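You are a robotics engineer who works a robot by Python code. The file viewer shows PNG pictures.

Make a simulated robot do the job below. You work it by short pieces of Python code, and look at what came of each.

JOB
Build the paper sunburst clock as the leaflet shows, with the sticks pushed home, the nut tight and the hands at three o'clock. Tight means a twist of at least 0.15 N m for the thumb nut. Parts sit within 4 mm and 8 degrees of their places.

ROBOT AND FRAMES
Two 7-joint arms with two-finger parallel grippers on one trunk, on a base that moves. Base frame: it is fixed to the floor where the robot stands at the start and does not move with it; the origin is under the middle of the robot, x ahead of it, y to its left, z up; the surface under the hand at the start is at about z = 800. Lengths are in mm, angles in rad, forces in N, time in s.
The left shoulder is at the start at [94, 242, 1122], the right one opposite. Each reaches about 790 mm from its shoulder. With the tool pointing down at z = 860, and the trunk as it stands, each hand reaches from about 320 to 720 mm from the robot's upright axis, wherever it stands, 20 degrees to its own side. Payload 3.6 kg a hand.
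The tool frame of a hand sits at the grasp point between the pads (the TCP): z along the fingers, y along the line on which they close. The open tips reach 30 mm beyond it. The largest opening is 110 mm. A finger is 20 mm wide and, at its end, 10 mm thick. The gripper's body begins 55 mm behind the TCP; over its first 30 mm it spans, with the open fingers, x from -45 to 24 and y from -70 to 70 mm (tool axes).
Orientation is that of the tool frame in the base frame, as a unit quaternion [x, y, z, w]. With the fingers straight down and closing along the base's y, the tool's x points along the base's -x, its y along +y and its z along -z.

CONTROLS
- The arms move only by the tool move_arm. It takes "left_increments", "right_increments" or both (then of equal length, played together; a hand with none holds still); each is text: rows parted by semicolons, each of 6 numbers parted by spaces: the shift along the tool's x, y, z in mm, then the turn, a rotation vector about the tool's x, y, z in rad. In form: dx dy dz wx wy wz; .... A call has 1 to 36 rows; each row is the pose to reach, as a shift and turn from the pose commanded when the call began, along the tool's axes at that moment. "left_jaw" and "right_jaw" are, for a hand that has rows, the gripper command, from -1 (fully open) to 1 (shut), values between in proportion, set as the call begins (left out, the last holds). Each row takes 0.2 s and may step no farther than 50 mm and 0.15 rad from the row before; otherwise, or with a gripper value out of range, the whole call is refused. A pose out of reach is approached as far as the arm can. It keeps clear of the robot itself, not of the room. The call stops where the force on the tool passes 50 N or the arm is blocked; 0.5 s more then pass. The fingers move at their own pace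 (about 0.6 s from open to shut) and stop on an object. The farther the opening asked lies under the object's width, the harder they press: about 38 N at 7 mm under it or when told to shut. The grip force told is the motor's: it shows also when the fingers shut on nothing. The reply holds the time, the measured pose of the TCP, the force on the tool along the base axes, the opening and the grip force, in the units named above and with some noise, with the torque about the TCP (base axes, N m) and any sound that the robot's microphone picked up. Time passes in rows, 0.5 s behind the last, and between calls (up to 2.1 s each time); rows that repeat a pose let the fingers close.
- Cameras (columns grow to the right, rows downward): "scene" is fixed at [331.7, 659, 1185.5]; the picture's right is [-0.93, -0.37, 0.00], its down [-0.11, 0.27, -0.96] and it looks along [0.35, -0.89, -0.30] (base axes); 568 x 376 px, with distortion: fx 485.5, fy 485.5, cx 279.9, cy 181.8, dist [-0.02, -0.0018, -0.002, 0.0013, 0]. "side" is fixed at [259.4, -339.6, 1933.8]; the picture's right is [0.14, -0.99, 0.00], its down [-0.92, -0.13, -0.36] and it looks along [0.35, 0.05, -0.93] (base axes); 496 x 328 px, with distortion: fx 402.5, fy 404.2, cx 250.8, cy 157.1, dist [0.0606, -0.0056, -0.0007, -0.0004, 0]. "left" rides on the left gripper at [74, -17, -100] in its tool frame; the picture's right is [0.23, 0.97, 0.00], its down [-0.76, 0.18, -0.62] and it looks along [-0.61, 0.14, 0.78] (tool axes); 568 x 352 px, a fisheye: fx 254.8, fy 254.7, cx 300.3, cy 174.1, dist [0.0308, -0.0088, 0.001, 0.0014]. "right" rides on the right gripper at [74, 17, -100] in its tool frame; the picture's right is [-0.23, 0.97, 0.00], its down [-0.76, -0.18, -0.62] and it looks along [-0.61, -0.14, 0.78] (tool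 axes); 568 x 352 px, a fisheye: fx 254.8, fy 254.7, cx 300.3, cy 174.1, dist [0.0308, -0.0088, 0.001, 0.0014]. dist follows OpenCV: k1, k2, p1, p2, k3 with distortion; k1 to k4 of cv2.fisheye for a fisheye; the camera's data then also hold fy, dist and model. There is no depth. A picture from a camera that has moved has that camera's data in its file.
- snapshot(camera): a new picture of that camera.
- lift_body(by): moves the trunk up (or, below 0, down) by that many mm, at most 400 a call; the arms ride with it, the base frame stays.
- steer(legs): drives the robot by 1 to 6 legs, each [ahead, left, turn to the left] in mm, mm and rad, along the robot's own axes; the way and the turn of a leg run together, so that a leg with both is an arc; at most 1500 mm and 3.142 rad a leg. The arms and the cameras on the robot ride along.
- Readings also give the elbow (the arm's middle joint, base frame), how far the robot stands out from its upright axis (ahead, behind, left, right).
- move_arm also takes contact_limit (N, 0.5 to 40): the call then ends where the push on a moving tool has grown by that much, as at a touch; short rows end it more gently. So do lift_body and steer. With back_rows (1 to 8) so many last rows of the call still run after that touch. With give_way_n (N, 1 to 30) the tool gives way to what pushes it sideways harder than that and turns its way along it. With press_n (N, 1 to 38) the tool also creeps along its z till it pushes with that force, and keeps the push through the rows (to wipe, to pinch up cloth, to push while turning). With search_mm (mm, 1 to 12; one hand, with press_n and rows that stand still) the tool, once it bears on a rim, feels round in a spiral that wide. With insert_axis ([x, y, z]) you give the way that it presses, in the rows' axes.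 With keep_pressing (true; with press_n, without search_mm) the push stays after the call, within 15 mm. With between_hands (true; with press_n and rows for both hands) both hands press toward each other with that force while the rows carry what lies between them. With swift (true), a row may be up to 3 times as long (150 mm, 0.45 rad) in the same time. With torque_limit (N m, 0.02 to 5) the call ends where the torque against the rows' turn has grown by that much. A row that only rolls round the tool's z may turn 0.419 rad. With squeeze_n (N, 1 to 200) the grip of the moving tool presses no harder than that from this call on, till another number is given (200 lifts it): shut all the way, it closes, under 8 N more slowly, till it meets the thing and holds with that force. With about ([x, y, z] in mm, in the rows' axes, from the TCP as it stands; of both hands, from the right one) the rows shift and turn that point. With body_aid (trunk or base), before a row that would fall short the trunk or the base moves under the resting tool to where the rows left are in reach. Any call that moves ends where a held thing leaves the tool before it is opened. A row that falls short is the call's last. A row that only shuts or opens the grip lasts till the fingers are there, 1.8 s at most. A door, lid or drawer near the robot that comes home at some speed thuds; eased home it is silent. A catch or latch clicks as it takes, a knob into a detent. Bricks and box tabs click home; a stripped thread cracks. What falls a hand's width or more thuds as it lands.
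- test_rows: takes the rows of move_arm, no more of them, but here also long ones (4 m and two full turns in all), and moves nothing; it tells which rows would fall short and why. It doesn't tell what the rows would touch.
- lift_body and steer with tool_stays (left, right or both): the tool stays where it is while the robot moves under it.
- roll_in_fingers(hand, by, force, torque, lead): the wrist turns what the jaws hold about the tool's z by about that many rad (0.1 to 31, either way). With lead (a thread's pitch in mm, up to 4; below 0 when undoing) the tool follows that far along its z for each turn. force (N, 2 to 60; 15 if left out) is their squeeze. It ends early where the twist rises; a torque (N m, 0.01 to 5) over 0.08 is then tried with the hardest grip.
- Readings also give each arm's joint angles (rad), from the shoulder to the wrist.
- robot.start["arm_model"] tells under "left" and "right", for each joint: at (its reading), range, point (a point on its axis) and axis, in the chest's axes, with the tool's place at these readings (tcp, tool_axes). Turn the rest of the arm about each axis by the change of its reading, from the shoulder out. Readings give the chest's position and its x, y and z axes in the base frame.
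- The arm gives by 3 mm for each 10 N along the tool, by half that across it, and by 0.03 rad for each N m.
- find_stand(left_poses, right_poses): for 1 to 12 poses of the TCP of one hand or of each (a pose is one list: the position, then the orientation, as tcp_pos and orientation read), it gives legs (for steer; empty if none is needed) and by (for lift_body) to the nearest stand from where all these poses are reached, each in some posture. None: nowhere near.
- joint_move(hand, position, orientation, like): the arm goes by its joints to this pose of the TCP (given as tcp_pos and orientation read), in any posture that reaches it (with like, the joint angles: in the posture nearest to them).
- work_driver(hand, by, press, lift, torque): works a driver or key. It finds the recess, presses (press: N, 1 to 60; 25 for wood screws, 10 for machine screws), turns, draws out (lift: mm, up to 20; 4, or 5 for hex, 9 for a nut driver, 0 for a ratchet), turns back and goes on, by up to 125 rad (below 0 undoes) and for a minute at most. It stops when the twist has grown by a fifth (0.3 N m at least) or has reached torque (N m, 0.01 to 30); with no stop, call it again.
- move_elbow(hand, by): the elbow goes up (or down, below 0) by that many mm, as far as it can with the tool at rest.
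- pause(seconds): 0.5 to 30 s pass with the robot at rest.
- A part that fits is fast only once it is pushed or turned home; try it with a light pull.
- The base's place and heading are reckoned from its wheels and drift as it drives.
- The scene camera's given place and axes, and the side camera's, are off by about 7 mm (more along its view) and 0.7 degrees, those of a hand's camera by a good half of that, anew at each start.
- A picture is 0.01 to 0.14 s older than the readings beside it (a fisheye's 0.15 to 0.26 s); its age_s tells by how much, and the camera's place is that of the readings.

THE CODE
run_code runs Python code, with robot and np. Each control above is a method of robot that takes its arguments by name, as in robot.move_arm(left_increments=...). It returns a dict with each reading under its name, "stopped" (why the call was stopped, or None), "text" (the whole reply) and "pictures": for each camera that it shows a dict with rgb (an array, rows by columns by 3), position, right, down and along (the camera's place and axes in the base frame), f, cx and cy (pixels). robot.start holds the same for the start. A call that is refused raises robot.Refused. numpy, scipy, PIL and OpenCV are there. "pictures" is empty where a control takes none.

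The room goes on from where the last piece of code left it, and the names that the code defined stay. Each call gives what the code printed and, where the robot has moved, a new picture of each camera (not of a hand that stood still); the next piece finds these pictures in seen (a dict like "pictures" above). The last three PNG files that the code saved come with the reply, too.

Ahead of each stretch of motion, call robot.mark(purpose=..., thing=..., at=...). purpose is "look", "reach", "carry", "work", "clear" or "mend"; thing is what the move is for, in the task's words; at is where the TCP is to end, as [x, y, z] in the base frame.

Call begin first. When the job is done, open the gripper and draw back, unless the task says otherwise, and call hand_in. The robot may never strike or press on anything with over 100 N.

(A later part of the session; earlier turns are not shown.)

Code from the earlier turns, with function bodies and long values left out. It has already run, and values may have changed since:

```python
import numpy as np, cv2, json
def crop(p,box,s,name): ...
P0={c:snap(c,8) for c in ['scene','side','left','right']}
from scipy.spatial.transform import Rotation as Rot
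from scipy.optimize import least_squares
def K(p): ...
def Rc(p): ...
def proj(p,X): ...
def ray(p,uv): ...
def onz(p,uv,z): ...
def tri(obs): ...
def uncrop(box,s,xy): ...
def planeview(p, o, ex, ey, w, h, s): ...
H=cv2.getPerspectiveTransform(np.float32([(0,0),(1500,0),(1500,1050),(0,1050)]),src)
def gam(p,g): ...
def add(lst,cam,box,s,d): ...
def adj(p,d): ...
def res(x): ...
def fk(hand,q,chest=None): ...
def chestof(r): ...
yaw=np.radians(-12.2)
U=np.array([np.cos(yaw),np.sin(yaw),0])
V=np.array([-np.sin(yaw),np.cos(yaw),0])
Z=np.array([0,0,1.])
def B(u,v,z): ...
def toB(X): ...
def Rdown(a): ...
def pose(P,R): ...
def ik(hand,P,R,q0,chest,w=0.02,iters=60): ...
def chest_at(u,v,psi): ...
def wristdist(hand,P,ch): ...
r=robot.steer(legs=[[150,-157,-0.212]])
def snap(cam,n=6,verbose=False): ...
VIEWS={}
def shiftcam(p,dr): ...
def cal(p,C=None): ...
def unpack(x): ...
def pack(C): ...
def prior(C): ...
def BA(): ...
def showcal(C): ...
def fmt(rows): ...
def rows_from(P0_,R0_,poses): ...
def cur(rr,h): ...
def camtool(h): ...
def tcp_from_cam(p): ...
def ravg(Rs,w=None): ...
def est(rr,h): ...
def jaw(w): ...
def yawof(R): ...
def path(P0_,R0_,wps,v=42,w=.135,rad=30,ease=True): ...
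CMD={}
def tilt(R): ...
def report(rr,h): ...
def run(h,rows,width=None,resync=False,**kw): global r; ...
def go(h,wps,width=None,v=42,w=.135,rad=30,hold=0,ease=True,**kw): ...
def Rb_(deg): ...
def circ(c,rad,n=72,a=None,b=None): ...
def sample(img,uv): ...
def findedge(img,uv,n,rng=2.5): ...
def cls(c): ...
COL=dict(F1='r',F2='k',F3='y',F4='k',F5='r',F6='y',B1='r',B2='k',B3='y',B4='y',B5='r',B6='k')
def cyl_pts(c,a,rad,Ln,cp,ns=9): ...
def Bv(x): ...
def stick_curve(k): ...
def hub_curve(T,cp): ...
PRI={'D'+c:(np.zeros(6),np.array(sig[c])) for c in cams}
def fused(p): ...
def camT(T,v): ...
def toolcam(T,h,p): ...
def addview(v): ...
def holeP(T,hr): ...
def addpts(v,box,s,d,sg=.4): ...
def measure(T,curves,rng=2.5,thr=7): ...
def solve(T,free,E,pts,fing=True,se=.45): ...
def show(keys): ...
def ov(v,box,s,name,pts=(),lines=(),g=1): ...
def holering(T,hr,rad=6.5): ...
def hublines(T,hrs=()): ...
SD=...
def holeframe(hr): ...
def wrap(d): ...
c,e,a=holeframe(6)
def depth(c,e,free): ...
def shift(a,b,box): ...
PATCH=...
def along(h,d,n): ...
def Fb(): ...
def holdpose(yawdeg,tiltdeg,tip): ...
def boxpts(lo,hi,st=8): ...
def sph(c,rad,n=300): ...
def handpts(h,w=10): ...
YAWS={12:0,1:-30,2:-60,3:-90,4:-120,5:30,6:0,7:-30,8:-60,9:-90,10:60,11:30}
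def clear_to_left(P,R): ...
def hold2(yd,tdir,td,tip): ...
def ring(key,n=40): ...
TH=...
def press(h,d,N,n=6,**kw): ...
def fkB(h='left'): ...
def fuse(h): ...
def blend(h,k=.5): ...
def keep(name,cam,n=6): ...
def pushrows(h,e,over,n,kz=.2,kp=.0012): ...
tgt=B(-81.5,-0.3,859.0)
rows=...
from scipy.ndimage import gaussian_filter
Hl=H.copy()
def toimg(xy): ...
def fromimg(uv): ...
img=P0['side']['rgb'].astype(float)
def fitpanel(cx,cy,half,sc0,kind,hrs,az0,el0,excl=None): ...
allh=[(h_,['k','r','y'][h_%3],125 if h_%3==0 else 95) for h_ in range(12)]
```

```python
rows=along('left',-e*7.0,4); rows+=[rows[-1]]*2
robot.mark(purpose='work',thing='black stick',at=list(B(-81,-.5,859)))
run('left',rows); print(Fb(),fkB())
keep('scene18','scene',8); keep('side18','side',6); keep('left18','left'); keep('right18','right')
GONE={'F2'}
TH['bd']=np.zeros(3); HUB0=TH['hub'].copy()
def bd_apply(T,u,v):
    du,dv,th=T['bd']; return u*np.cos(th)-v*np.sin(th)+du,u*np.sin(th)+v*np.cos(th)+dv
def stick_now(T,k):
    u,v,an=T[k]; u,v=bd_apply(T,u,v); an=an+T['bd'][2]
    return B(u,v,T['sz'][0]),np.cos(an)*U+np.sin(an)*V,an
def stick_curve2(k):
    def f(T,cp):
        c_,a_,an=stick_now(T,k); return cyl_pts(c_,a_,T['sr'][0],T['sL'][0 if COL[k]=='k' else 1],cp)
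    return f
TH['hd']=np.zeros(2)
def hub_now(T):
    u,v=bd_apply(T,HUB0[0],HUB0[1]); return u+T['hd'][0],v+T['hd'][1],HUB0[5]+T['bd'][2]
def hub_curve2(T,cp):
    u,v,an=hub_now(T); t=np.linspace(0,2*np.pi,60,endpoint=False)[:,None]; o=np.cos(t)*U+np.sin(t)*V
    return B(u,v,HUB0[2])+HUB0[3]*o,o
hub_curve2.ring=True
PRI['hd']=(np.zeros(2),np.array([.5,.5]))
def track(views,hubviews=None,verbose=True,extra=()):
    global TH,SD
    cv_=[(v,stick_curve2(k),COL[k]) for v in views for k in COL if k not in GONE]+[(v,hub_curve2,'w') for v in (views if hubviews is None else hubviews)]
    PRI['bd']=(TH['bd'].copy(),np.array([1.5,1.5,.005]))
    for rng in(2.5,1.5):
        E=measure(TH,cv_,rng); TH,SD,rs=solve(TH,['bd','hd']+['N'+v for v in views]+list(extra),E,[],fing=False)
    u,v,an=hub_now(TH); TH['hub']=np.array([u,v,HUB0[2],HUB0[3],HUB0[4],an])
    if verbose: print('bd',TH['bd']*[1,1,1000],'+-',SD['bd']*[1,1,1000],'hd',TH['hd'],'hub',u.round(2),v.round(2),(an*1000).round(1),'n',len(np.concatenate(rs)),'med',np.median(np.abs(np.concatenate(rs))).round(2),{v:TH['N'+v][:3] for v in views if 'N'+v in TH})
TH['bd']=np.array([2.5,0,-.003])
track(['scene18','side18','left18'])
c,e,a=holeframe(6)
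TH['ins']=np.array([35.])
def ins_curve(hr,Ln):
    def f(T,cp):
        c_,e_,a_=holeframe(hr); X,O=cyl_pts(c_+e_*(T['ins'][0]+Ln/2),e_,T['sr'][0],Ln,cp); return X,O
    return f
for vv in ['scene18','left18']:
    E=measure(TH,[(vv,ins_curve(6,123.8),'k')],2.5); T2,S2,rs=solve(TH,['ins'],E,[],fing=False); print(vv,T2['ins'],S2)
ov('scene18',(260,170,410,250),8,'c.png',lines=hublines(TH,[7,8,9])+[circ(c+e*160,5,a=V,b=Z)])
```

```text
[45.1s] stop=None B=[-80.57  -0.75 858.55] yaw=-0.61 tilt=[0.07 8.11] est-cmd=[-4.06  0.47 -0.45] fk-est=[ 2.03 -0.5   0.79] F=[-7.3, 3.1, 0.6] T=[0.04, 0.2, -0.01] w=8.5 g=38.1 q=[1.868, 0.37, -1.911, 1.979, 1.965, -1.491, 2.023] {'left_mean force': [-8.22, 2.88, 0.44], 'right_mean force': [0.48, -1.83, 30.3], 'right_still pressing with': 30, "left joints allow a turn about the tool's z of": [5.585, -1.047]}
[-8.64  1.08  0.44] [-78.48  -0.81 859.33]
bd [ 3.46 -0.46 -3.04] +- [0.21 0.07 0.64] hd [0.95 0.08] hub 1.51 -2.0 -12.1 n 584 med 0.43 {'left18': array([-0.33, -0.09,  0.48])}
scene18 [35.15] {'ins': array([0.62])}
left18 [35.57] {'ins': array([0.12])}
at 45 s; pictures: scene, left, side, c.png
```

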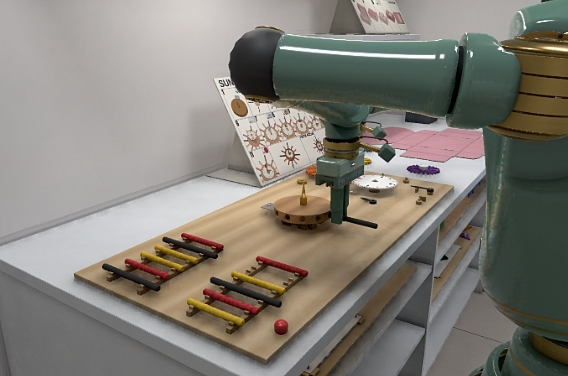

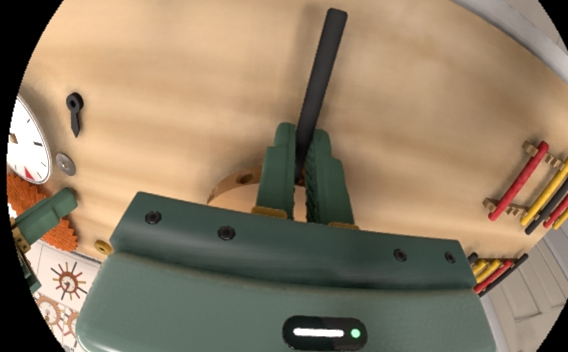

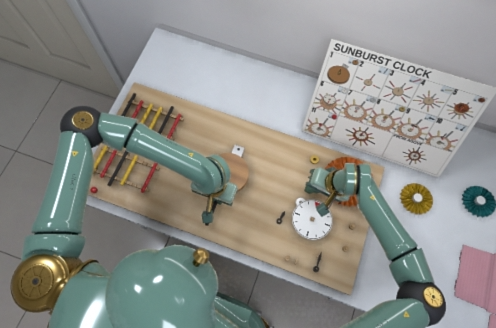

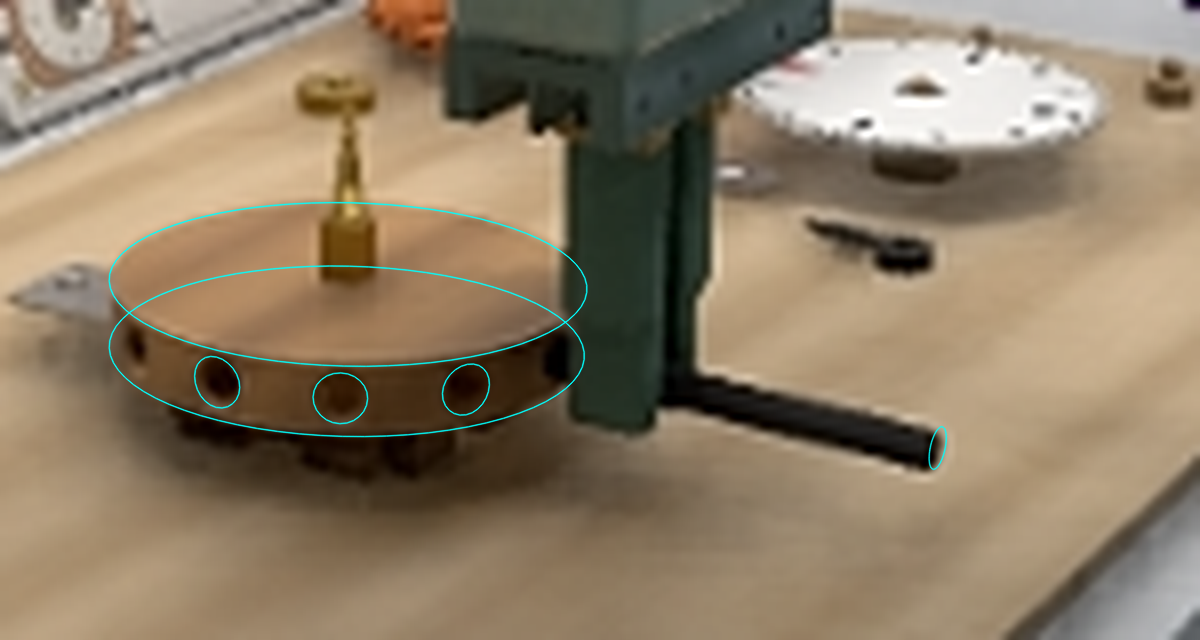

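```python
def true_tcp(v):
    p=VIEWS[v]; q=camT(TH,v); tc=toolcam(TH,p['cam'],p); R=Rc(q).T@Rc(tc)
    return q['position']-R@tc['position'],R
def resync(v,k=1.):
    h=VIEWS[v]['cam']; P,R=true_tcp(v); CMD[h]=(CMD[h][0]+k*(P-CMD[h][0]),ravg([CMD[h][1],R],[.4,.6]))
NV=[20]
def look(cams_=('left',),n=4):
    NV[0]+=1; out=[]
    for c_ in cams_: keep(f'{c_}{NV[0]}',c_,n); out.append(f'{c_}{NV[0]}')
    return out
LEN=lambda k:125. if COL[k]=='k' else 95.
def grasp_pose(k,hr):
    """inner end is the far (+u) one when the camera is to stand outward"""
    c_,a_,an=stick_now(TH,k); fr=FREE.get(hr,47.5); sg=SIDE[hr]
    return c_+a_*sg*(LEN(k)/2-fr)+Z*23.,Rdown(yaw+an)
SIDE={h_:(1 if abs(wrap(YAWS[h_]+h_*30-180))<1 else -1) for h_ in range(1,13)}
FREE={12:76.}
print(SIDE)
def release_to(k,hr,e_prev,via=()):
    P,R=CMD['left']; Pm,_=fuse('left')
    G,Rg=grasp_pose(k,hr); back=Pm+e_prev*1.0; back[2]=P[2]
    pre=rows_from(P,R,[((P+back)/2,R),(back,R)])
    up=back.copy(); up[2]=896
    rows=path(back,R,[(up,R)]+list(via)+[(G+Z*50,Rg),(G+Z*36,Rg)],rad=24)
    rows=pre+[np.r_[x[:3]+pre[-1][:3],x[3:]] for x in rows]
    robot.mark(purpose='reach',thing={'k':'black','r':'red','y':'yellow'}[COL[k]]+' stick',at=list(G))
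    run('left',rows,width=23)
release_to('F4',9,e)
vs=look(('left','scene','side')); track(vs); print(toB(true_tcp(vs[0])[0]),toB(CMD['left'][0]))
ov(vs[1],(260,170,410,250),8,'c.png',lines=hublines(TH,[7,8,9])+[circ(holeframe(6)[0]+holeframe(6)[1]*160,5,a=V,b=Z)])
```

```text
{1: -1, 2: -1, 3: -1, 4: -1, 5: 1, 6: 1, 7: 1, 8: 1, 9: 1, 10: -1, 11: -1, 12: -1}
[47.9s] stop=None B=[-66.41 305.99 878.89] yaw=-0.66 tilt=[-5.34 -0.34] est-cmd=[ 1.76  1.09 -2.68] fk-est=[ 0.45 -0.39  0.23] F=[0.1, 0.0, 0.3] T=[0.02, 0.03, 0.02] w=22.8 g=0.0 q=[1.937, 1.307, -1.932, 2.072, 1.998, -1.632, 1.239] {'right_still pressing with': 30, "left joints allow a turn about the tool's z of": [4.189, -1.745]}
bd [ 3.35 -0.38 -3.63] +- [0.21 0.07 0.63] hd [ 0.58 -0.17] hub 1.03 -2.16 -12.7 n 596 med 0.47 {'left21': array([-1.72,  1.34, -2.23])}
[-66.1  304.07 881.62] [-67.9  304.56 881.57]
at 48 s; pictures: scene, left, side, c.png
```

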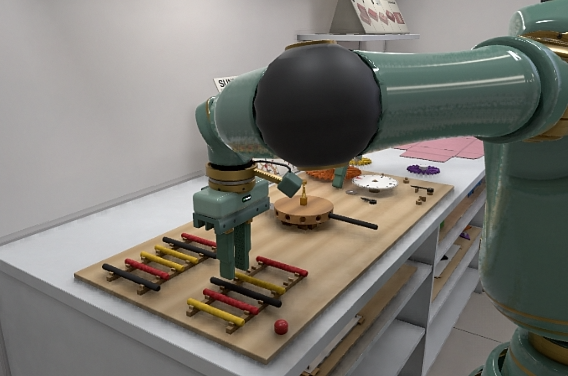

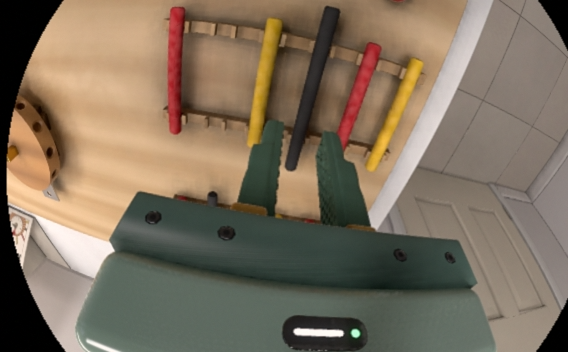

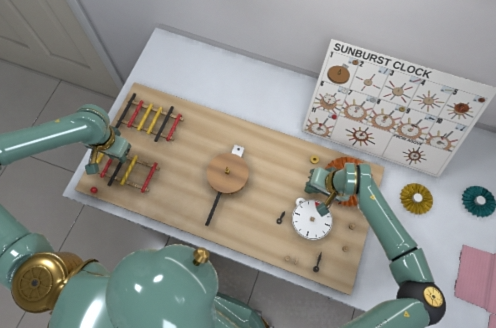

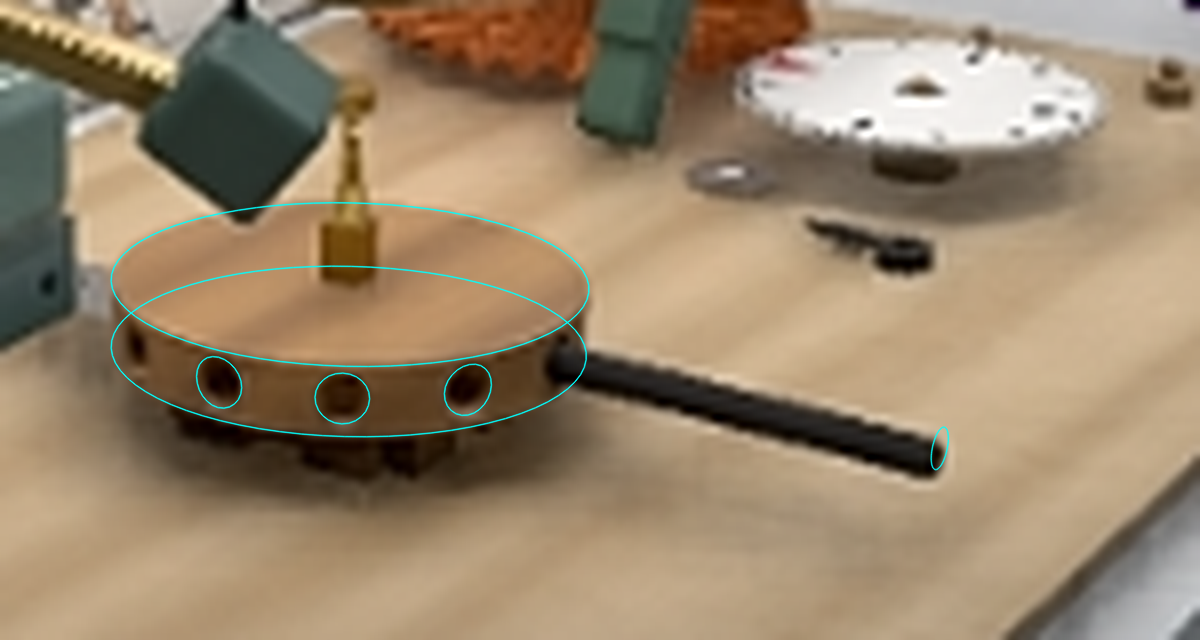

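```python
p_now=snap('left',3); x=robot.snapshot(camera='left')['pictures']['left']
print(x['age_s'],VIEWS['left21']['age_s'],seen['left']['age_s'])
for nm,q in [('seen',seen['left']),('now',p_now)]:
    print(nm,q['position']-VIEWS['left21']['position'],shift(VIEWS['left21'],q,(150,0,300,110)),shift(VIEWS['left21'],q,(300,0,430,110)))
print(VIEWS['left21']['tcp'][0],tcp_from_cam(VIEWS['left21'])[0],r['left_tcp_pos'],VIEWS['left21']['fk'][0],TH['Nleft21']*[1,1,1,1000,1000,1000])
def sticklines(v,ks):
    q=camT(TH,v); return np.vstack([stick_curve2(k)(TH,q['position'])[0] for k in ks])
ov('left21',(150,0,440,200),4.5,'a.png',pts=sticklines('left21',['F1','F3','F4','F5','F6']))
```

```text
0.201 0.201 0.201
seen [0. 0. 0.] [0.01 0.  ] [ 0.   -0.01]
now [ 0. -0.  0.] [-0.  0.] [-0. -0.]
[620.75  89.62 878.89] [621.21  89.33 879.18] [620.3, 89.9, 878.6] [621.2   89.23 879.13] [-1.72  1.34 -2.23  0.84  0.78  1.32]
at 48 s; pictures: a.png
```

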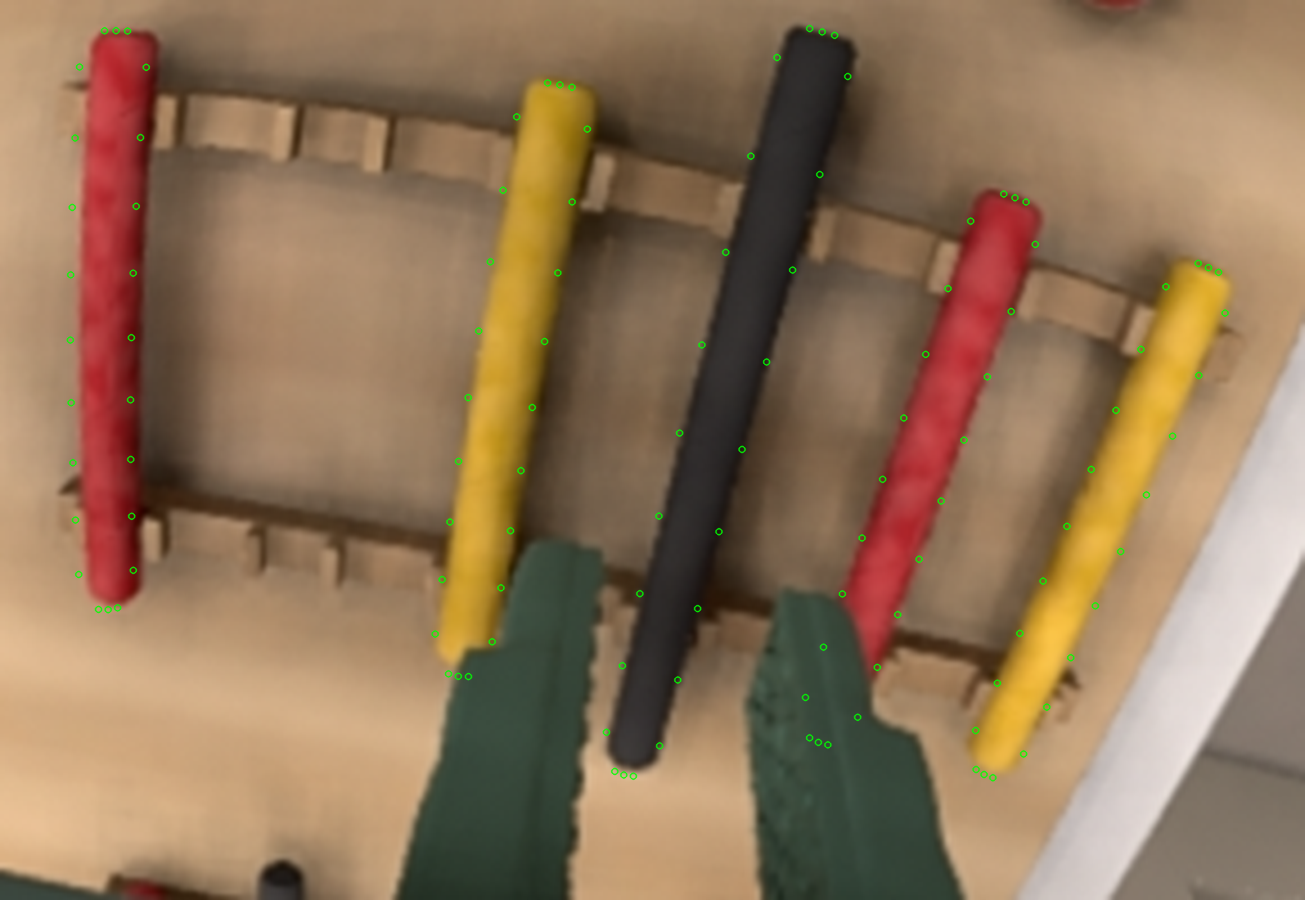

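```python
def settle(h='left'):
    global r
    r=robot.pause(seconds=.5); report(r,h)
settle()
vs=look(('left','scene','side','right'))
print(shift(VIEWS['left21'],VIEWS[vs[0]],(150,0,300,110)),shift(VIEWS['left21'],VIEWS[vs[0]],(300,0,430,110)))
for v in ['left2','left4']: PRI['N'+v]=(np.zeros(6),np.array([2.5]*3+[.003]*3))
def track(views,hubviews=None,verbose=True,extra=(),rngs=(5,2.5,1.5)):
    global TH,SD
    cv_=[(v,stick_curve2(k),COL[k]) for v in views for k in COL if k not in GONE]+[(v,hub_curve2,'w') for v in (views if hubviews is None else hubviews)]
    PRI['bd']=(TH['bd'].copy(),np.array([1.,1.,.003]))
    for rng in rngs:
        E=measure(TH,[x for x in cv_ if x[0][0] in 'lr'],rng)+measure(TH,[x for x in cv_ if x[0][0]=='s'],min(rng,1.5))
        TH,SD,rs=solve(TH,['bd','hd']+['N'+v for v in views]+list(extra),E,[],fing=False,se=.45*max(1,rng/2))
    u,v,an=hub_now(TH); TH['hub']=np.array([u,v,HUB0[2],HUB0[3],HUB0[4],an])
    if verbose: print('bd',TH['bd']*[1,1,1000],'+-',SD['bd']*[1,1,1000],'hd',TH['hd'],'hub',u.round(2),v.round(2),(an*1000).round(1),'n',len(np.concatenate(rs)),'med',np.median(np.abs(np.concatenate(rs))).round(2),{v:TH['N'+v][:3] for v in views if 'N'+v in TH})
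track(vs[:3]); print(toB(true_tcp(vs[0])[0]),toB(CMD['left'][0]))
ov(vs[0],(150,0,440,200),4.5,'a.png',pts=sticklines(vs[0],['F1','F3','F4','F5','F6']))
```

```text
[48.4s] stop=None B=[-66.26 305.7  879.26] yaw=-0.64 tilt=[-4.79 -2.24] est-cmd=[ 1.85  0.77 -2.31] fk-est=[ 0.19 -0.15 -0.09] F=[-0.1, 0.2, -0.3] T=[0.01, 0.03, 0.02] w=22.8 g=0.0 q=[1.937, 1.307, -1.932, 2.073, 1.997, -1.632, 1.243] {'left_mean force': [-0.33, 0.03, -0.05], 'right_mean force': [-1.04, -1.96, 31.1], 'right_still pressing with': 30}
[-4.56  1.  ] [-1.33  0.82]
bd [ 3.32 -0.41 -3.6 ] +- [0.19 0.07 0.59] hd [ 0.73 -0.14] hub 1.14 -2.17 -12.7 n 655 med 0.39 {'left22': array([-0.54, -0.02, -0.19])}
[-66.27 305.2  879.33] [-67.9  304.56 881.57]
at 48 s; pictures: scene, side, a.png
```

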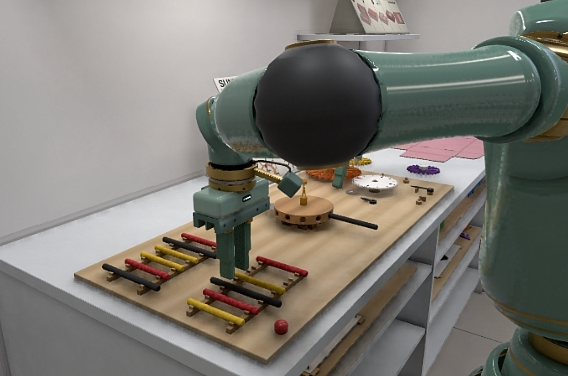

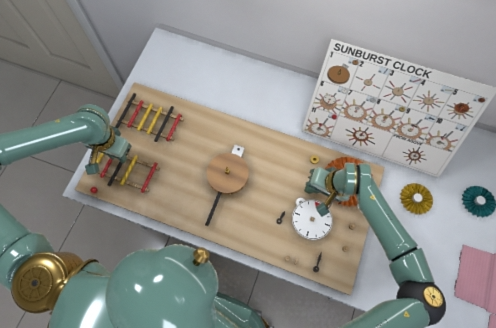

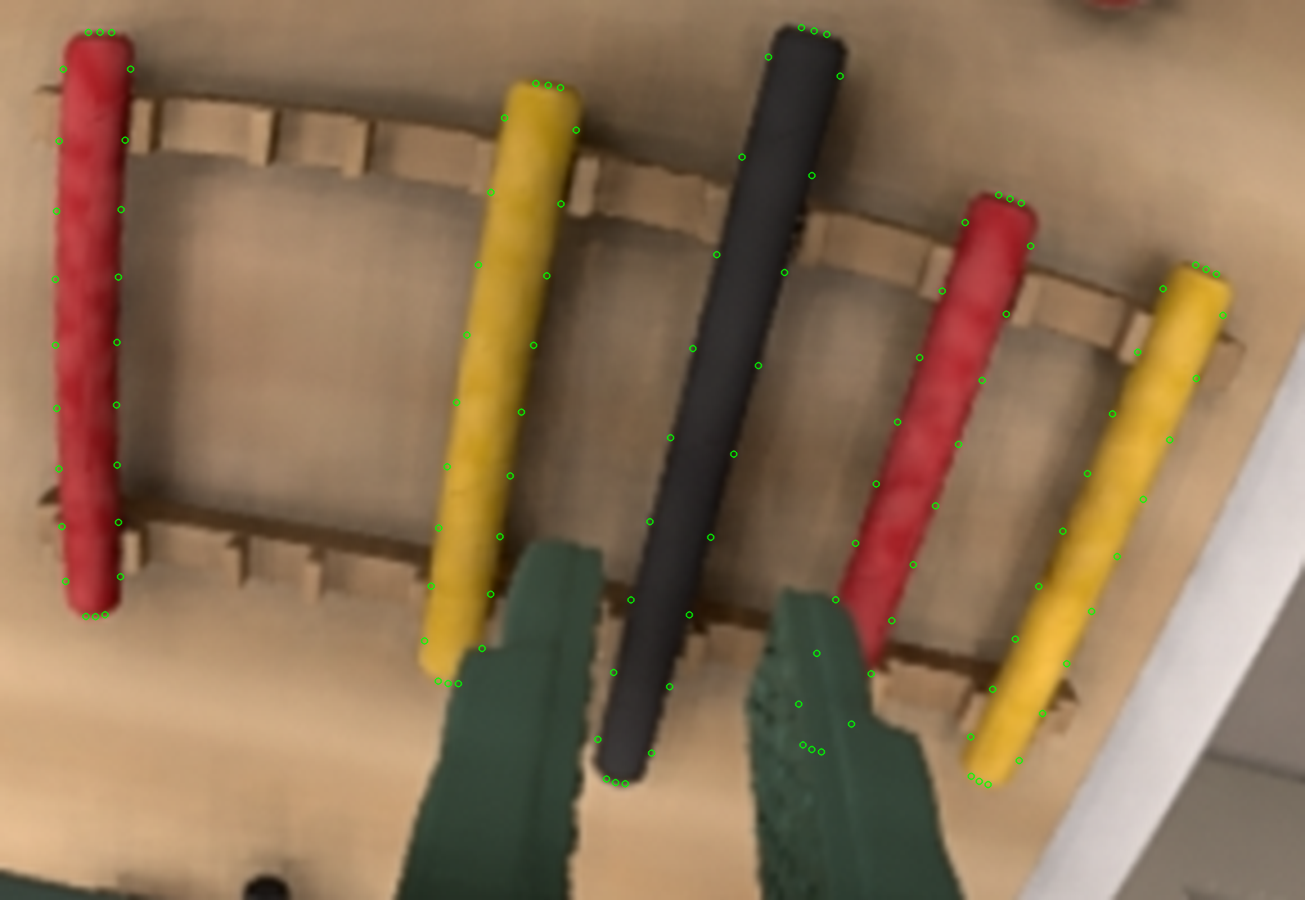

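```python
NAME={'k':'black stick','r':'red stick','y':'yellow stick'}
HOLD={}
def pick(k,hr,v):
    resync(v); G,Rg=grasp_pose(k,hr)
    go('left',[(G,Rg)],v=22)
    run('left',[np.zeros(6)],width=0)
    vv=look(('left',)); track(vv,verbose=False,rngs=(2.5,1.5)); P,R=true_tcp(vv[0]); resync(vv[0],.7)
    c_,a_,an=stick_now(TH,k); tip=c_+a_*SIDE[hr]*LEN(k)/2
    t=R.T@(tip-P); ax=R.T@a_; t[1]=0; ax[1]=0; ax/=np.linalg.norm(ax)
    HOLD.update(k=k,hr=hr,tip=t,ax=ax*SIDE[hr],v=vv[0]); GONE.add(k)
    print('in hand: tip',t,'pitch',ax[2]*1000,'N',TH['N'+vv[0]][:3],'lat',(P-c_)@np.cross(Z,a_))
    return 7.5<r['left_grip_width']<10.5
def ins_pose(dep):
    """tool pose with the stick's tip dep mm inside the rim"""
    hr=HOLD['hr']; c_,e_,a_=holeframe(hr); R=Rb_(YAWS[hr]+np.degrees(TH['hub'][5]))
    d=R@HOLD['ax']; R=Rot.from_rotvec(np.cross(d,-e_)).as_matrix()@R
    return c_+e_*(60-dep)-R@HOLD['tip'],R
def carry(via=(),zc=890):
    P,R=CMD['left']; Pi,Ri=ins_pose(-7); up=P.copy(); up[2]=zc; ab=Pi.copy(); ab[2]=max(zc,Pi[2]+30)
    robot.mark(purpose='carry',thing=NAME[COL[HOLD['k']]],at=list(Pi))
    go('left',[(up,R)]+list(via)+[(ab,Ri),(Pi,Ri)],rad=22,hold=1)
ok=pick('F4',9,vs[0])
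if ok:
    carry()
    vs=look(('left','scene','side')); track(vs); print(toB(true_tcp(vs[0])[0]),toB(ins_pose(-7)[0]))
    ov(vs[0],(150,80,440,240),4.5,'a.png',lines=hublines(TH,[8,9,10]))
    c,e,a=holeframe(9)
    ov(vs[1],(200,170,350,250),8,'c.png',lines=hublines(TH,[7,8,9])+[np.array([c+e*50,c+e*200])])
```

```text
[49.3s] stop=None B=[-68.02 303.69 846.71] yaw=-0.57 tilt=[-4.36 -2.2 ] est-cmd=[-0.36 -0.89  1.14] fk-est=[ 0.11  0.58 -0.27] F=[-1.1, 0.8, -0.2] T=[-0.03, -0.03, 0.01] w=22.8 g=0.0 q=[1.852, 1.29, -1.948, 2.058, 1.89, -1.531, 1.22] {'right_still pressing with': 30, "left joints allow a turn about the tool's z of": [4.189, -1.745]}
[49.8s] stop=None B=[-68.31 305.66 846.42] yaw=-0.65 tilt=[ 6.29 -0.61] est-cmd=[-0.22  1.09  0.85] fk-est=[ 0.16 -0.36  0.04] F=[0.7, 3.0, -0.3] T=[0.11, 0.0, -0.02] w=8.3 g=38.3 q=[1.854, 1.285, -1.95, 2.056, 1.892, -1.543, 1.229] {'left_mean force': [0.53, 1.67, 0.27], 'right_mean force': [-1.89, -2.52, 31.4], 'right_still pressing with': 30, "left joints allow a turn about the tool's z of": [4.189, -1.745]}
in hand: tip [-48.09   0.    23.86] pitch -0.63041599468825 N [-0.18 -0.03 -0.06] lat -0.08512945585013987
[53.2s] stop=None B=[  2.24 112.26 862.57] yaw=-90.66 tilt=[-6.33 -0.16] est-cmd=[-0.58 -1.4   1.58] fk-est=[ 0.21 -1.09  1.9 ] F=[0.3, -0.4, 0.3] T=[0.01, -0.03, -0.01] w=8.3 g=38.2 q=[1.726, 0.682, -1.728, 1.826, 1.988, -1.667, 0.075] {'right_still pressing with': 30, "left joints allow a turn about the tool's z of": [3.491, -3.316]}
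bd [ 3.46 -0.49 -3.01] +- [0.22 0.08 0.69] hd [ 0.57 -0.04] hub 1.12 -2.13 -12.1 n 455 med 0.43 {'left24': array([ 0.69,  1.04, -1.38])}
[  3.25 112.16 864.93] [  2.51 112.93 860.99]
at 53 s; pictures: scene, left, side, a.png, c.png
```

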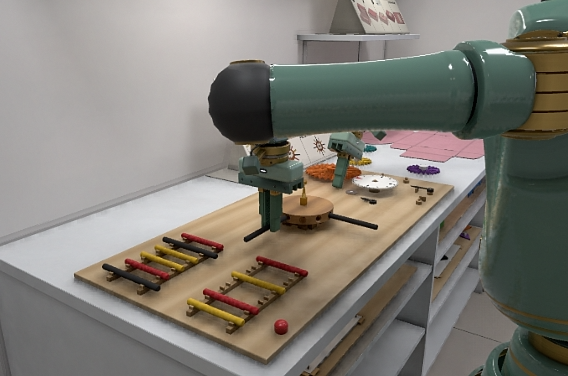

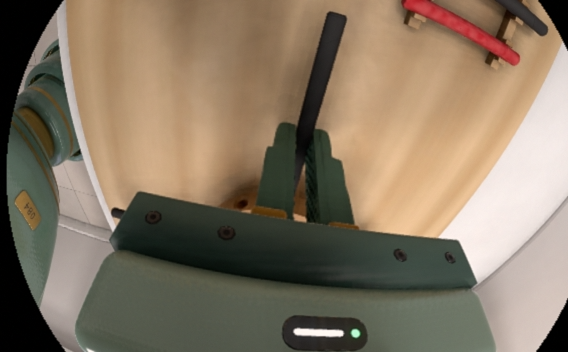

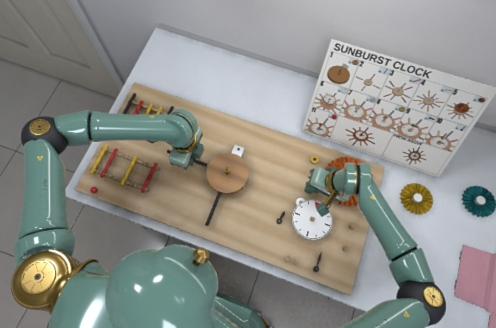

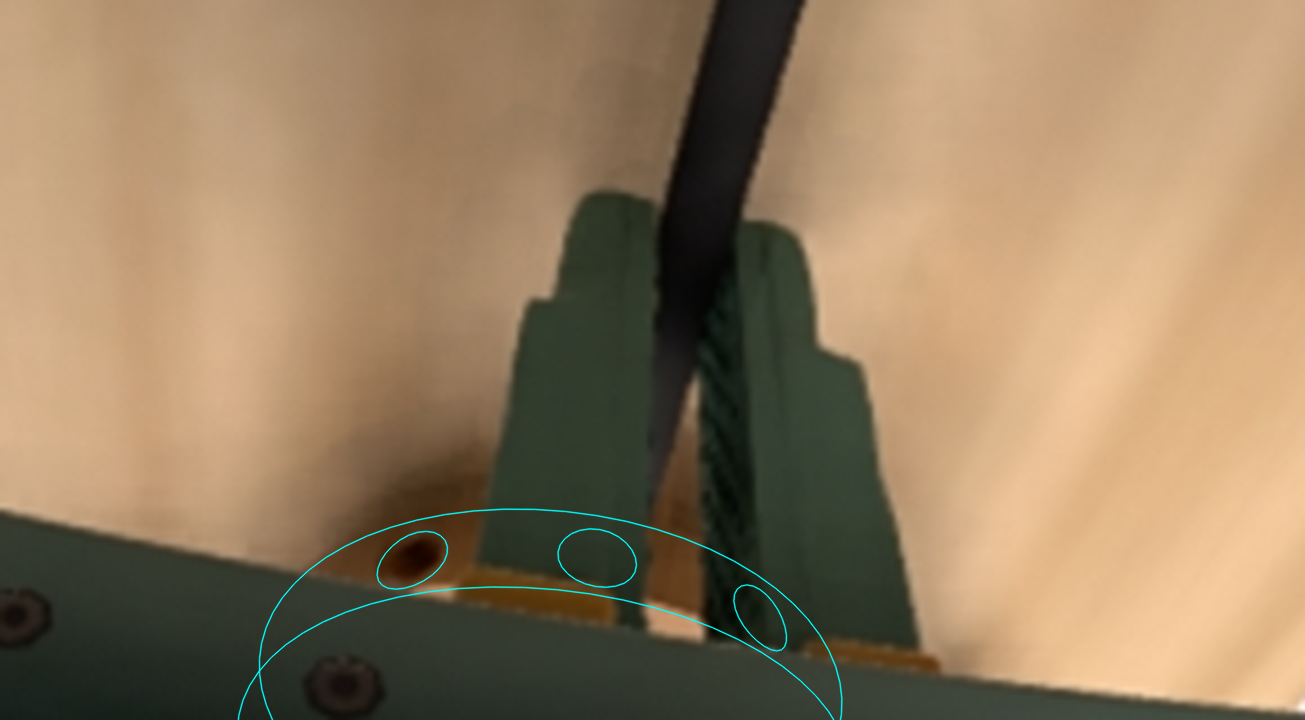

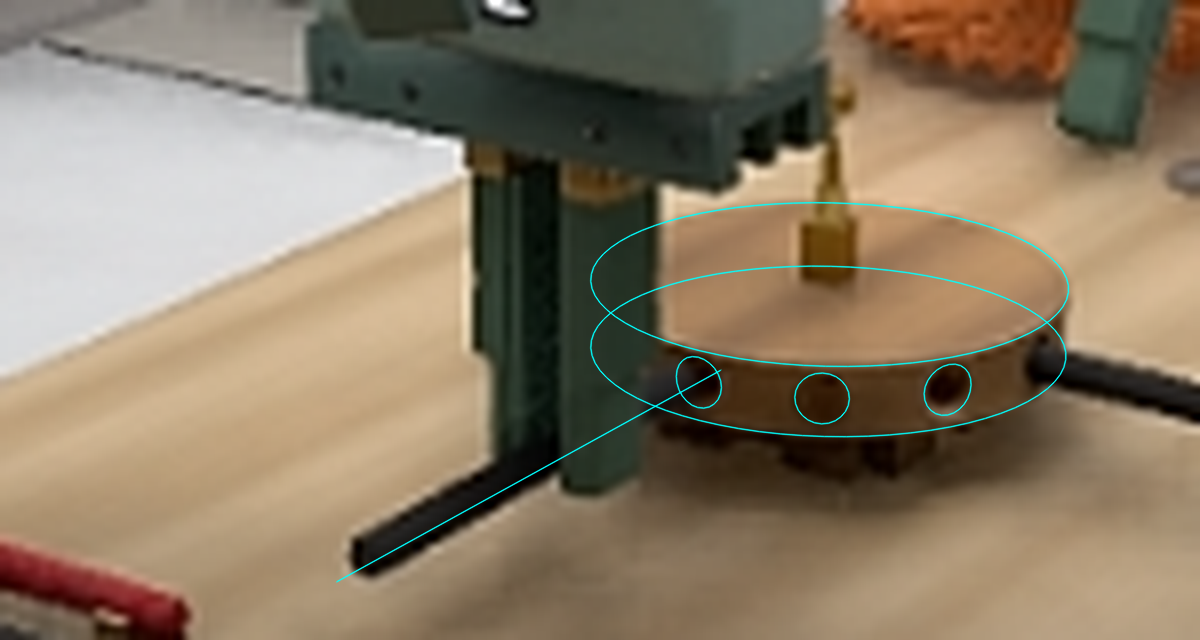

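```python
def true_tcp(v,T=None):
    T=TH if T is None else T
    p=VIEWS[v]; q=camT(T,v); tc=toolcam(T,p['cam'],p); R=Rc(q).T@Rc(tc)
    return q['position']-R@tc['position'],R
def held_curve(v):
    def f(T,cp):
        P,R=true_tcp(v,T); Ln=T['sL'][0 if COL[HOLD['k']]=='k' else 1]; ax=R@HOLD['ax']
        return cyl_pts(P+R@HOLD['tip']-ax*(LEN(HOLD['k'])/2),ax,T['sr'][0],Ln,cp,ns=15)
    return f
def track2(vs,verbose=True):
    global TH,SD
    lv=vs[0]; PRI['N'+lv]=(np.zeros(6),np.array([.6]*3+[.0015]*3))
    cv_=[(v,stick_curve2(k),COL[k]) for v in vs for k in COL if k not in GONE]+[(v,hub_curve2,'w') for v in vs]+[(v,held_curve(lv),COL[HOLD['k']]) for v in vs[1:]]
    PRI['bd']=(TH['bd'].copy(),np.array([.7,.7,.002]))
    for rng in(2.5,1.5):
        E=measure(TH,[x for x in cv_ if x[0][0] in 'lr'],rng)+measure(TH,[x for x in cv_ if x[0][0]=='s'],1.5)
        TH,SD,rs=solve(TH,['bd','hd','N'+lv],E,[],fing=False)
    u,v,an=hub_now(TH); TH['hub']=np.array([u,v,HUB0[2],HUB0[3],HUB0[4],an])
    P,R=true_tcp(lv); c_,e_,a_=holeframe(HOLD['hr']); d=P+R@HOLD['tip']-c_; ax=R@HOLD['ax']
    if verbose: print('bd',TH['bd']*[1,1,1000],'hub',u.round(2),v.round(2),'N',TH['N'+lv][:3],'+-',SD['N'+lv][:3],'| tip depth %.1f lat %.1f up %.1f; axis lat %.1f up %.1f mrad'%(60-d@e_,d@np.cross(Z,e_),d[2],ax@np.cross(Z,e_)*1000,ax[2]*1000))
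settle()
vs=look(('left','scene','side')); track2(vs)
c,e,a=holeframe(9)
ov(vs[1],(200,170,350,250),8,'c.png',lines=hublines(TH,[7,8,9]),pts=held_curve(vs[0])(TH,camT(TH,vs[1])['position'])[0])
```

```text
[53.7s] stop=None B=[  2.12 112.29 862.77] yaw=-90.64 tilt=[-6.29 -0.21] est-cmd=[-0.7  -1.35  1.78] fk-est=[0.37 0.02 1.07] F=[-0.2, 0.1, 0.2] T=[0.01, 0.04, 0.0] w=8.3 g=38.0 q=[1.726, 0.684, -1.73, 1.826, 1.988, -1.667, 0.077] {'left_mean force': [-0.16, -0.34, -0.22], 'right_mean force': [-1.35, -1.95, 30.97], 'right_still pressing with': 30}
bd [ 3.6  -0.5  -2.64] hub 1.12 -2.34 N [0.42 0.38 0.2 ] +- [0.28 0.24 0.22] | tip depth -6.2 lat -0.5 up 2.5; axis lat -1.4 up 5.8 mrad
at 54 s; pictures: scene, side, c.png
```

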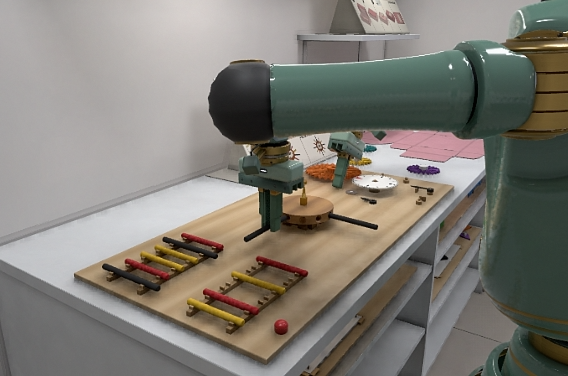

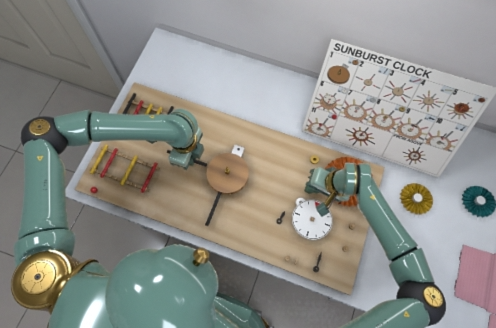

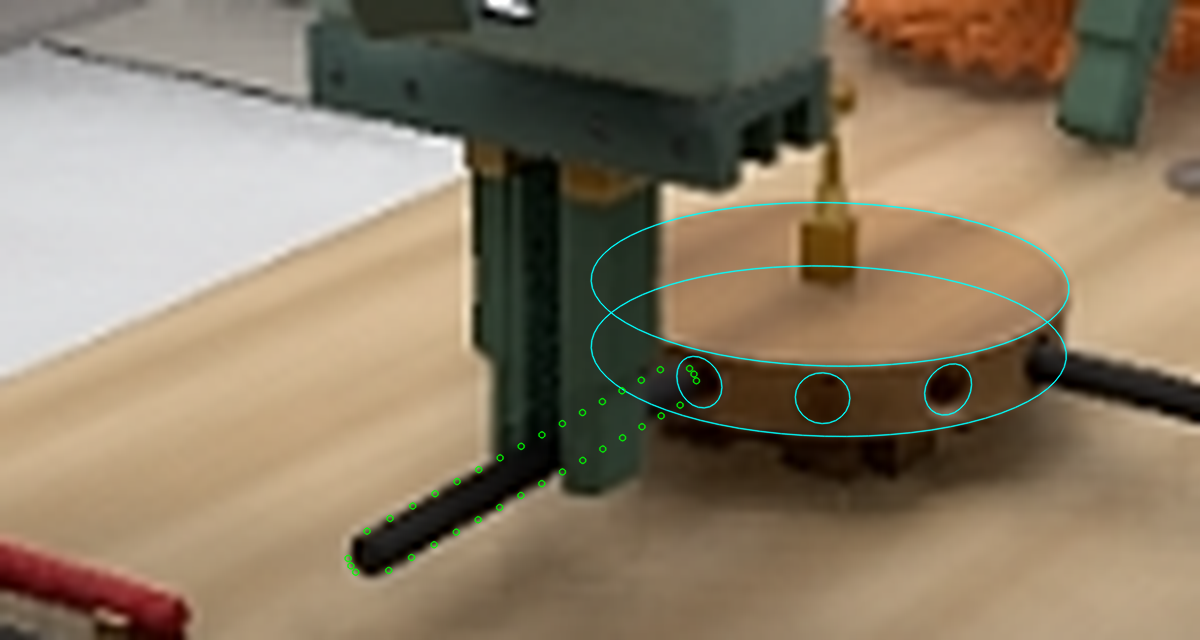

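```python
def Fe(e_):
    F=np.array(r.get('left_mean force',r['left_force'])); return np.array([F@e_,F@np.cross(Z,e_),F[2]])
def depth_now():
    P,R=fuse('left'); c_,e_,a_=holeframe(HOLD['hr']); d=P+R@HOLD['tip']-c_; return np.array([60-d@e_,d@np.cross(Z,e_),d[2]])
def insert(v,over=4.5,lim=15):
    CMD['left']=true_tcp(v); hr=HOLD['hr']
    deps=[-4.5,-2,1,5,10,15,19.5,23,25.5]+list(np.linspace(25.5,25+over,3)[1:])
    ps=[ins_pose(d) for d in deps]; ps=[(P-Z*.12*max(0,d-25),R) for (P,R),d in zip(ps,deps)]
    robot.mark(purpose='work',thing=NAME[COL[HOLD['k']]],at=list(ins_pose(25)[0]))
    run('left',rows_from(*CMD['left'],ps),contact_limit=lim)
    e_=holeframe(hr)[1]; print('F',Fe(e_),'depth',depth_now())
    return depth_now()[0]>23.5 and Fe(e_)[0]>4 and not r['stopped']
insert(vs[0])
```

```text
[56.2s] stop=None B=[  1.21  80.66 860.11] yaw=-90.66 tilt=[5.37 0.77] est-cmd=[ 0.12  4.5  -0.33] fk-est=[ 0.43 -1.39  2.  ] F=[-0.3, 13.7, 5.6] T=[0.06, 0.06, -0.11] w=8.3 g=38.0 q=[1.728, 0.581, -1.738, 1.787, 1.993, -1.672, 0.141] {'right_still pressing with': 30, "left joints allow a turn about the tool's z of": [3.316, -3.316]}
F [13.29  3.34  5.6 ] depth [25.41  0.66 -0.39]
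at 56 s; pictures: scene, left, side
```

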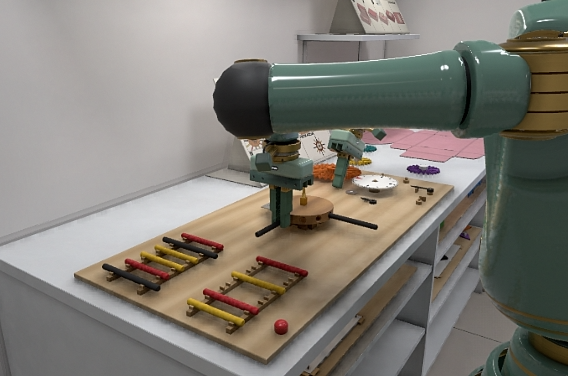

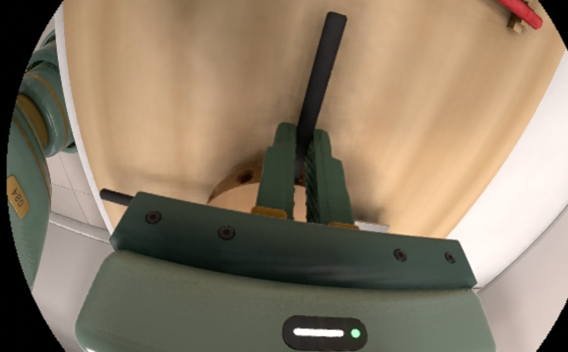

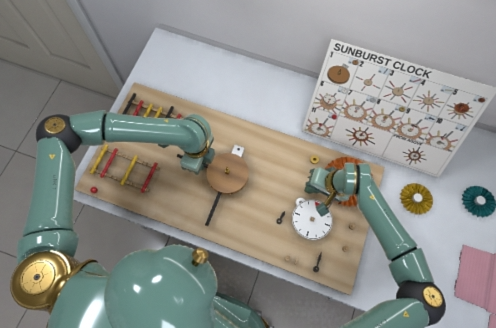

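```python
c,e,a=holeframe(9)
s0=look(('scene',))[0]
rows=pushrows('left',e,6.5,4,kz=.05,kp=.0003); rows+=[rows[-1]]*2
run('left',rows); print(Fe(e),depth_now(),r['right_force'])
s1=look(('scene',))[0]
for k in ['rackB','cap','minh','hub']: print(k,shift(VIEWS[s0],VIEWS[s1],PATCH[k]))
ov(s1,(220,170,390,250),7,'c.png',lines=hublines(TH,[7,8]))
```

```text
[57.5s] stop=None B=[  0.96  80.58 859.8 ] yaw=-90.61 tilt=[20.43 -4.11] est-cmd=[ 1.3  10.81 -0.32] fk-est=[ 0.38  0.41 -0.48] F=[2.8, 25.7, 6.8] T=[0.46, -0.04, -0.11] w=8.3 g=37.8 q=[1.733, 0.567, -1.749, 1.782, 1.997, -1.686, 0.157] {'left_mean force': [2.32, 25.98, 6.38], 'right_mean force': [-1.41, -6.23, 30.26], 'right_still pressing with': 30, "left joints allow a turn about the tool's z of": [3.316, -3.316]}
[25.84  3.53  6.38] [24.5   1.03 -2.33] [-1.6, -6.3, 29.6]
rackB [-0.01  0.  ]
cap [-0.01  0.02]
minh [-0.01  0.01]
hub [ 0.2  -0.07]
at 58 s; pictures: scene, side, c.png
```

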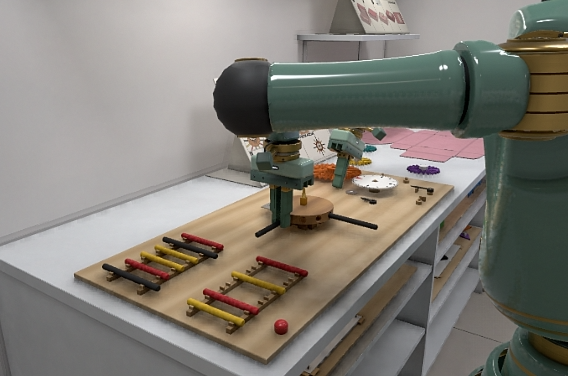

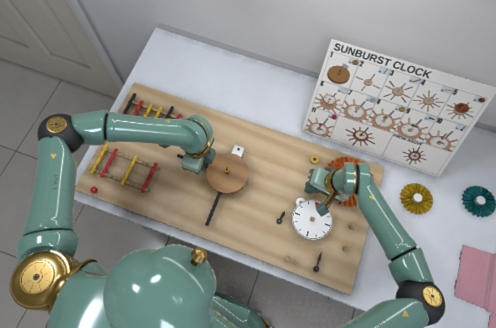

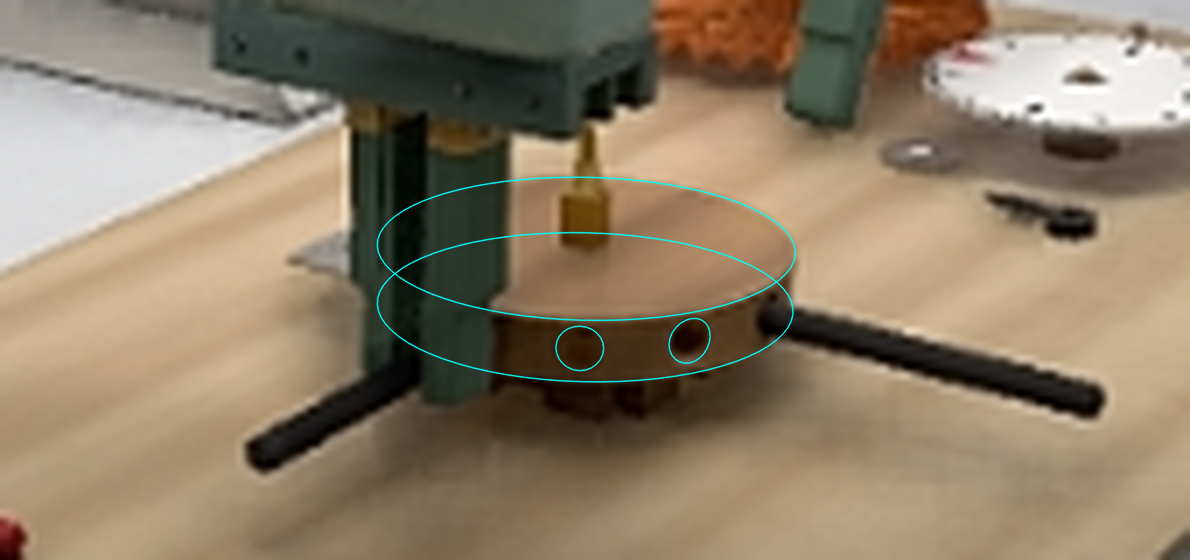

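```python
rows=pushrows('left',e,4.2,3,kz=.0,kp=.0003); rows+=[rows[-1]]*2
run('left',rows); print(Fe(e),depth_now(),r['right_force'])
s1=look(('scene',))[0]
for k in ['rackB','cap','minh','hub']: print(k,shift(VIEWS[s0],VIEWS[s1],PATCH[k]))
P,R=ins_pose(25.6)
go('left',[(P+Z*.3,R)],v=4,ease=False,hold=2); print(Fe(e),depth_now(),fkB())
for i in range(7):
    rows=along('left',e*.7,1); rows+=[rows[-1]]*2
    run('left',rows); print('   >>',Fe(e),depth_now(),fkB())
    if Fe(e)[0]<-1.8 or depth_now()[0]<22.3: break
```

```text
[58.9s] stop=None B=[  2.    76.76 859.18] yaw=-90.69 tilt=[25.   -3.21] est-cmd=[ 2.45 10.95 -0.95] fk-est=[0.33 0.36 0.17] F=[1.9, 27.2, 3.7] T=[0.56, -0.04, -0.11] w=8.3 g=38.0 q=[1.735, 0.553, -1.751, 1.773, 2.0, -1.689, 0.164] {'left_mean force': [1.61, 27.9, 4.91], 'right_mean force': [-1.54, -7.09, 29.27], 'right_still pressing with': 30, "left joints allow a turn about the tool's z of": [3.316, -3.316]}
[27.56  4.65  4.91] [28.23  0.02 -2.94] [-1.1, -6.5, 29.8]
rackB [ 0.26 -0.15]
cap [ 0.16 -0.21]
minh [ 0.09 -0.06]
hub [ 0.94 -0.3 ]
[60.2s] stop=None B=[  0.54  78.58 857.98] yaw=-90.57 tilt=[2.26 0.05] est-cmd=[-1.85 -1.19 -3.3 ] fk-est=[-0.47  1.28  1.62] F=[-0.8, -1.1, -2.1] T=[0.04, 0.0, 0.0] w=8.3 g=38.4 q=[1.724, 0.585, -1.738, 1.792, 1.988, -1.667, 0.141] {'left_mean force': [-0.59, -1.52, -1.78], 'right_mean force': [-0.21, -2.4, 31.35], 'right_still pressing with': 30, "left joints allow a turn about the tool's z of": [3.316, -3.316]}
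[-1.61  0.24 -1.78] [26.76  1.74 -2.53] [ -0.19  79.73 859.61]
[60.9s] stop=None B=[ -0.46  79.97 858.4 ] yaw=-90.59 tilt=[3.43 0.34] est-cmd=[-2.68 -0.3  -2.89] fk-est=[0.74 1.35 1.23] F=[-0.3, -1.9, -1.9] T=[0.07, -0.05, 0.0] w=8.3 g=37.7 q=[1.724, 0.588, -1.738, 1.794, 1.986, -1.669, 0.141] {'left_mean force': [-0.23, -2.04, -2.01], 'right_mean force': [-0.45, -3.22, 31.52], 'right_still pressing with': 30, "left joints allow a turn about the tool's z of": [3.316, -3.316]}
   >> [-2.04 -0.23 -2.01] [25.23  2.38 -2.31] [ -0.02  81.45 859.63]
at 61 s; pictures: scene, side
```

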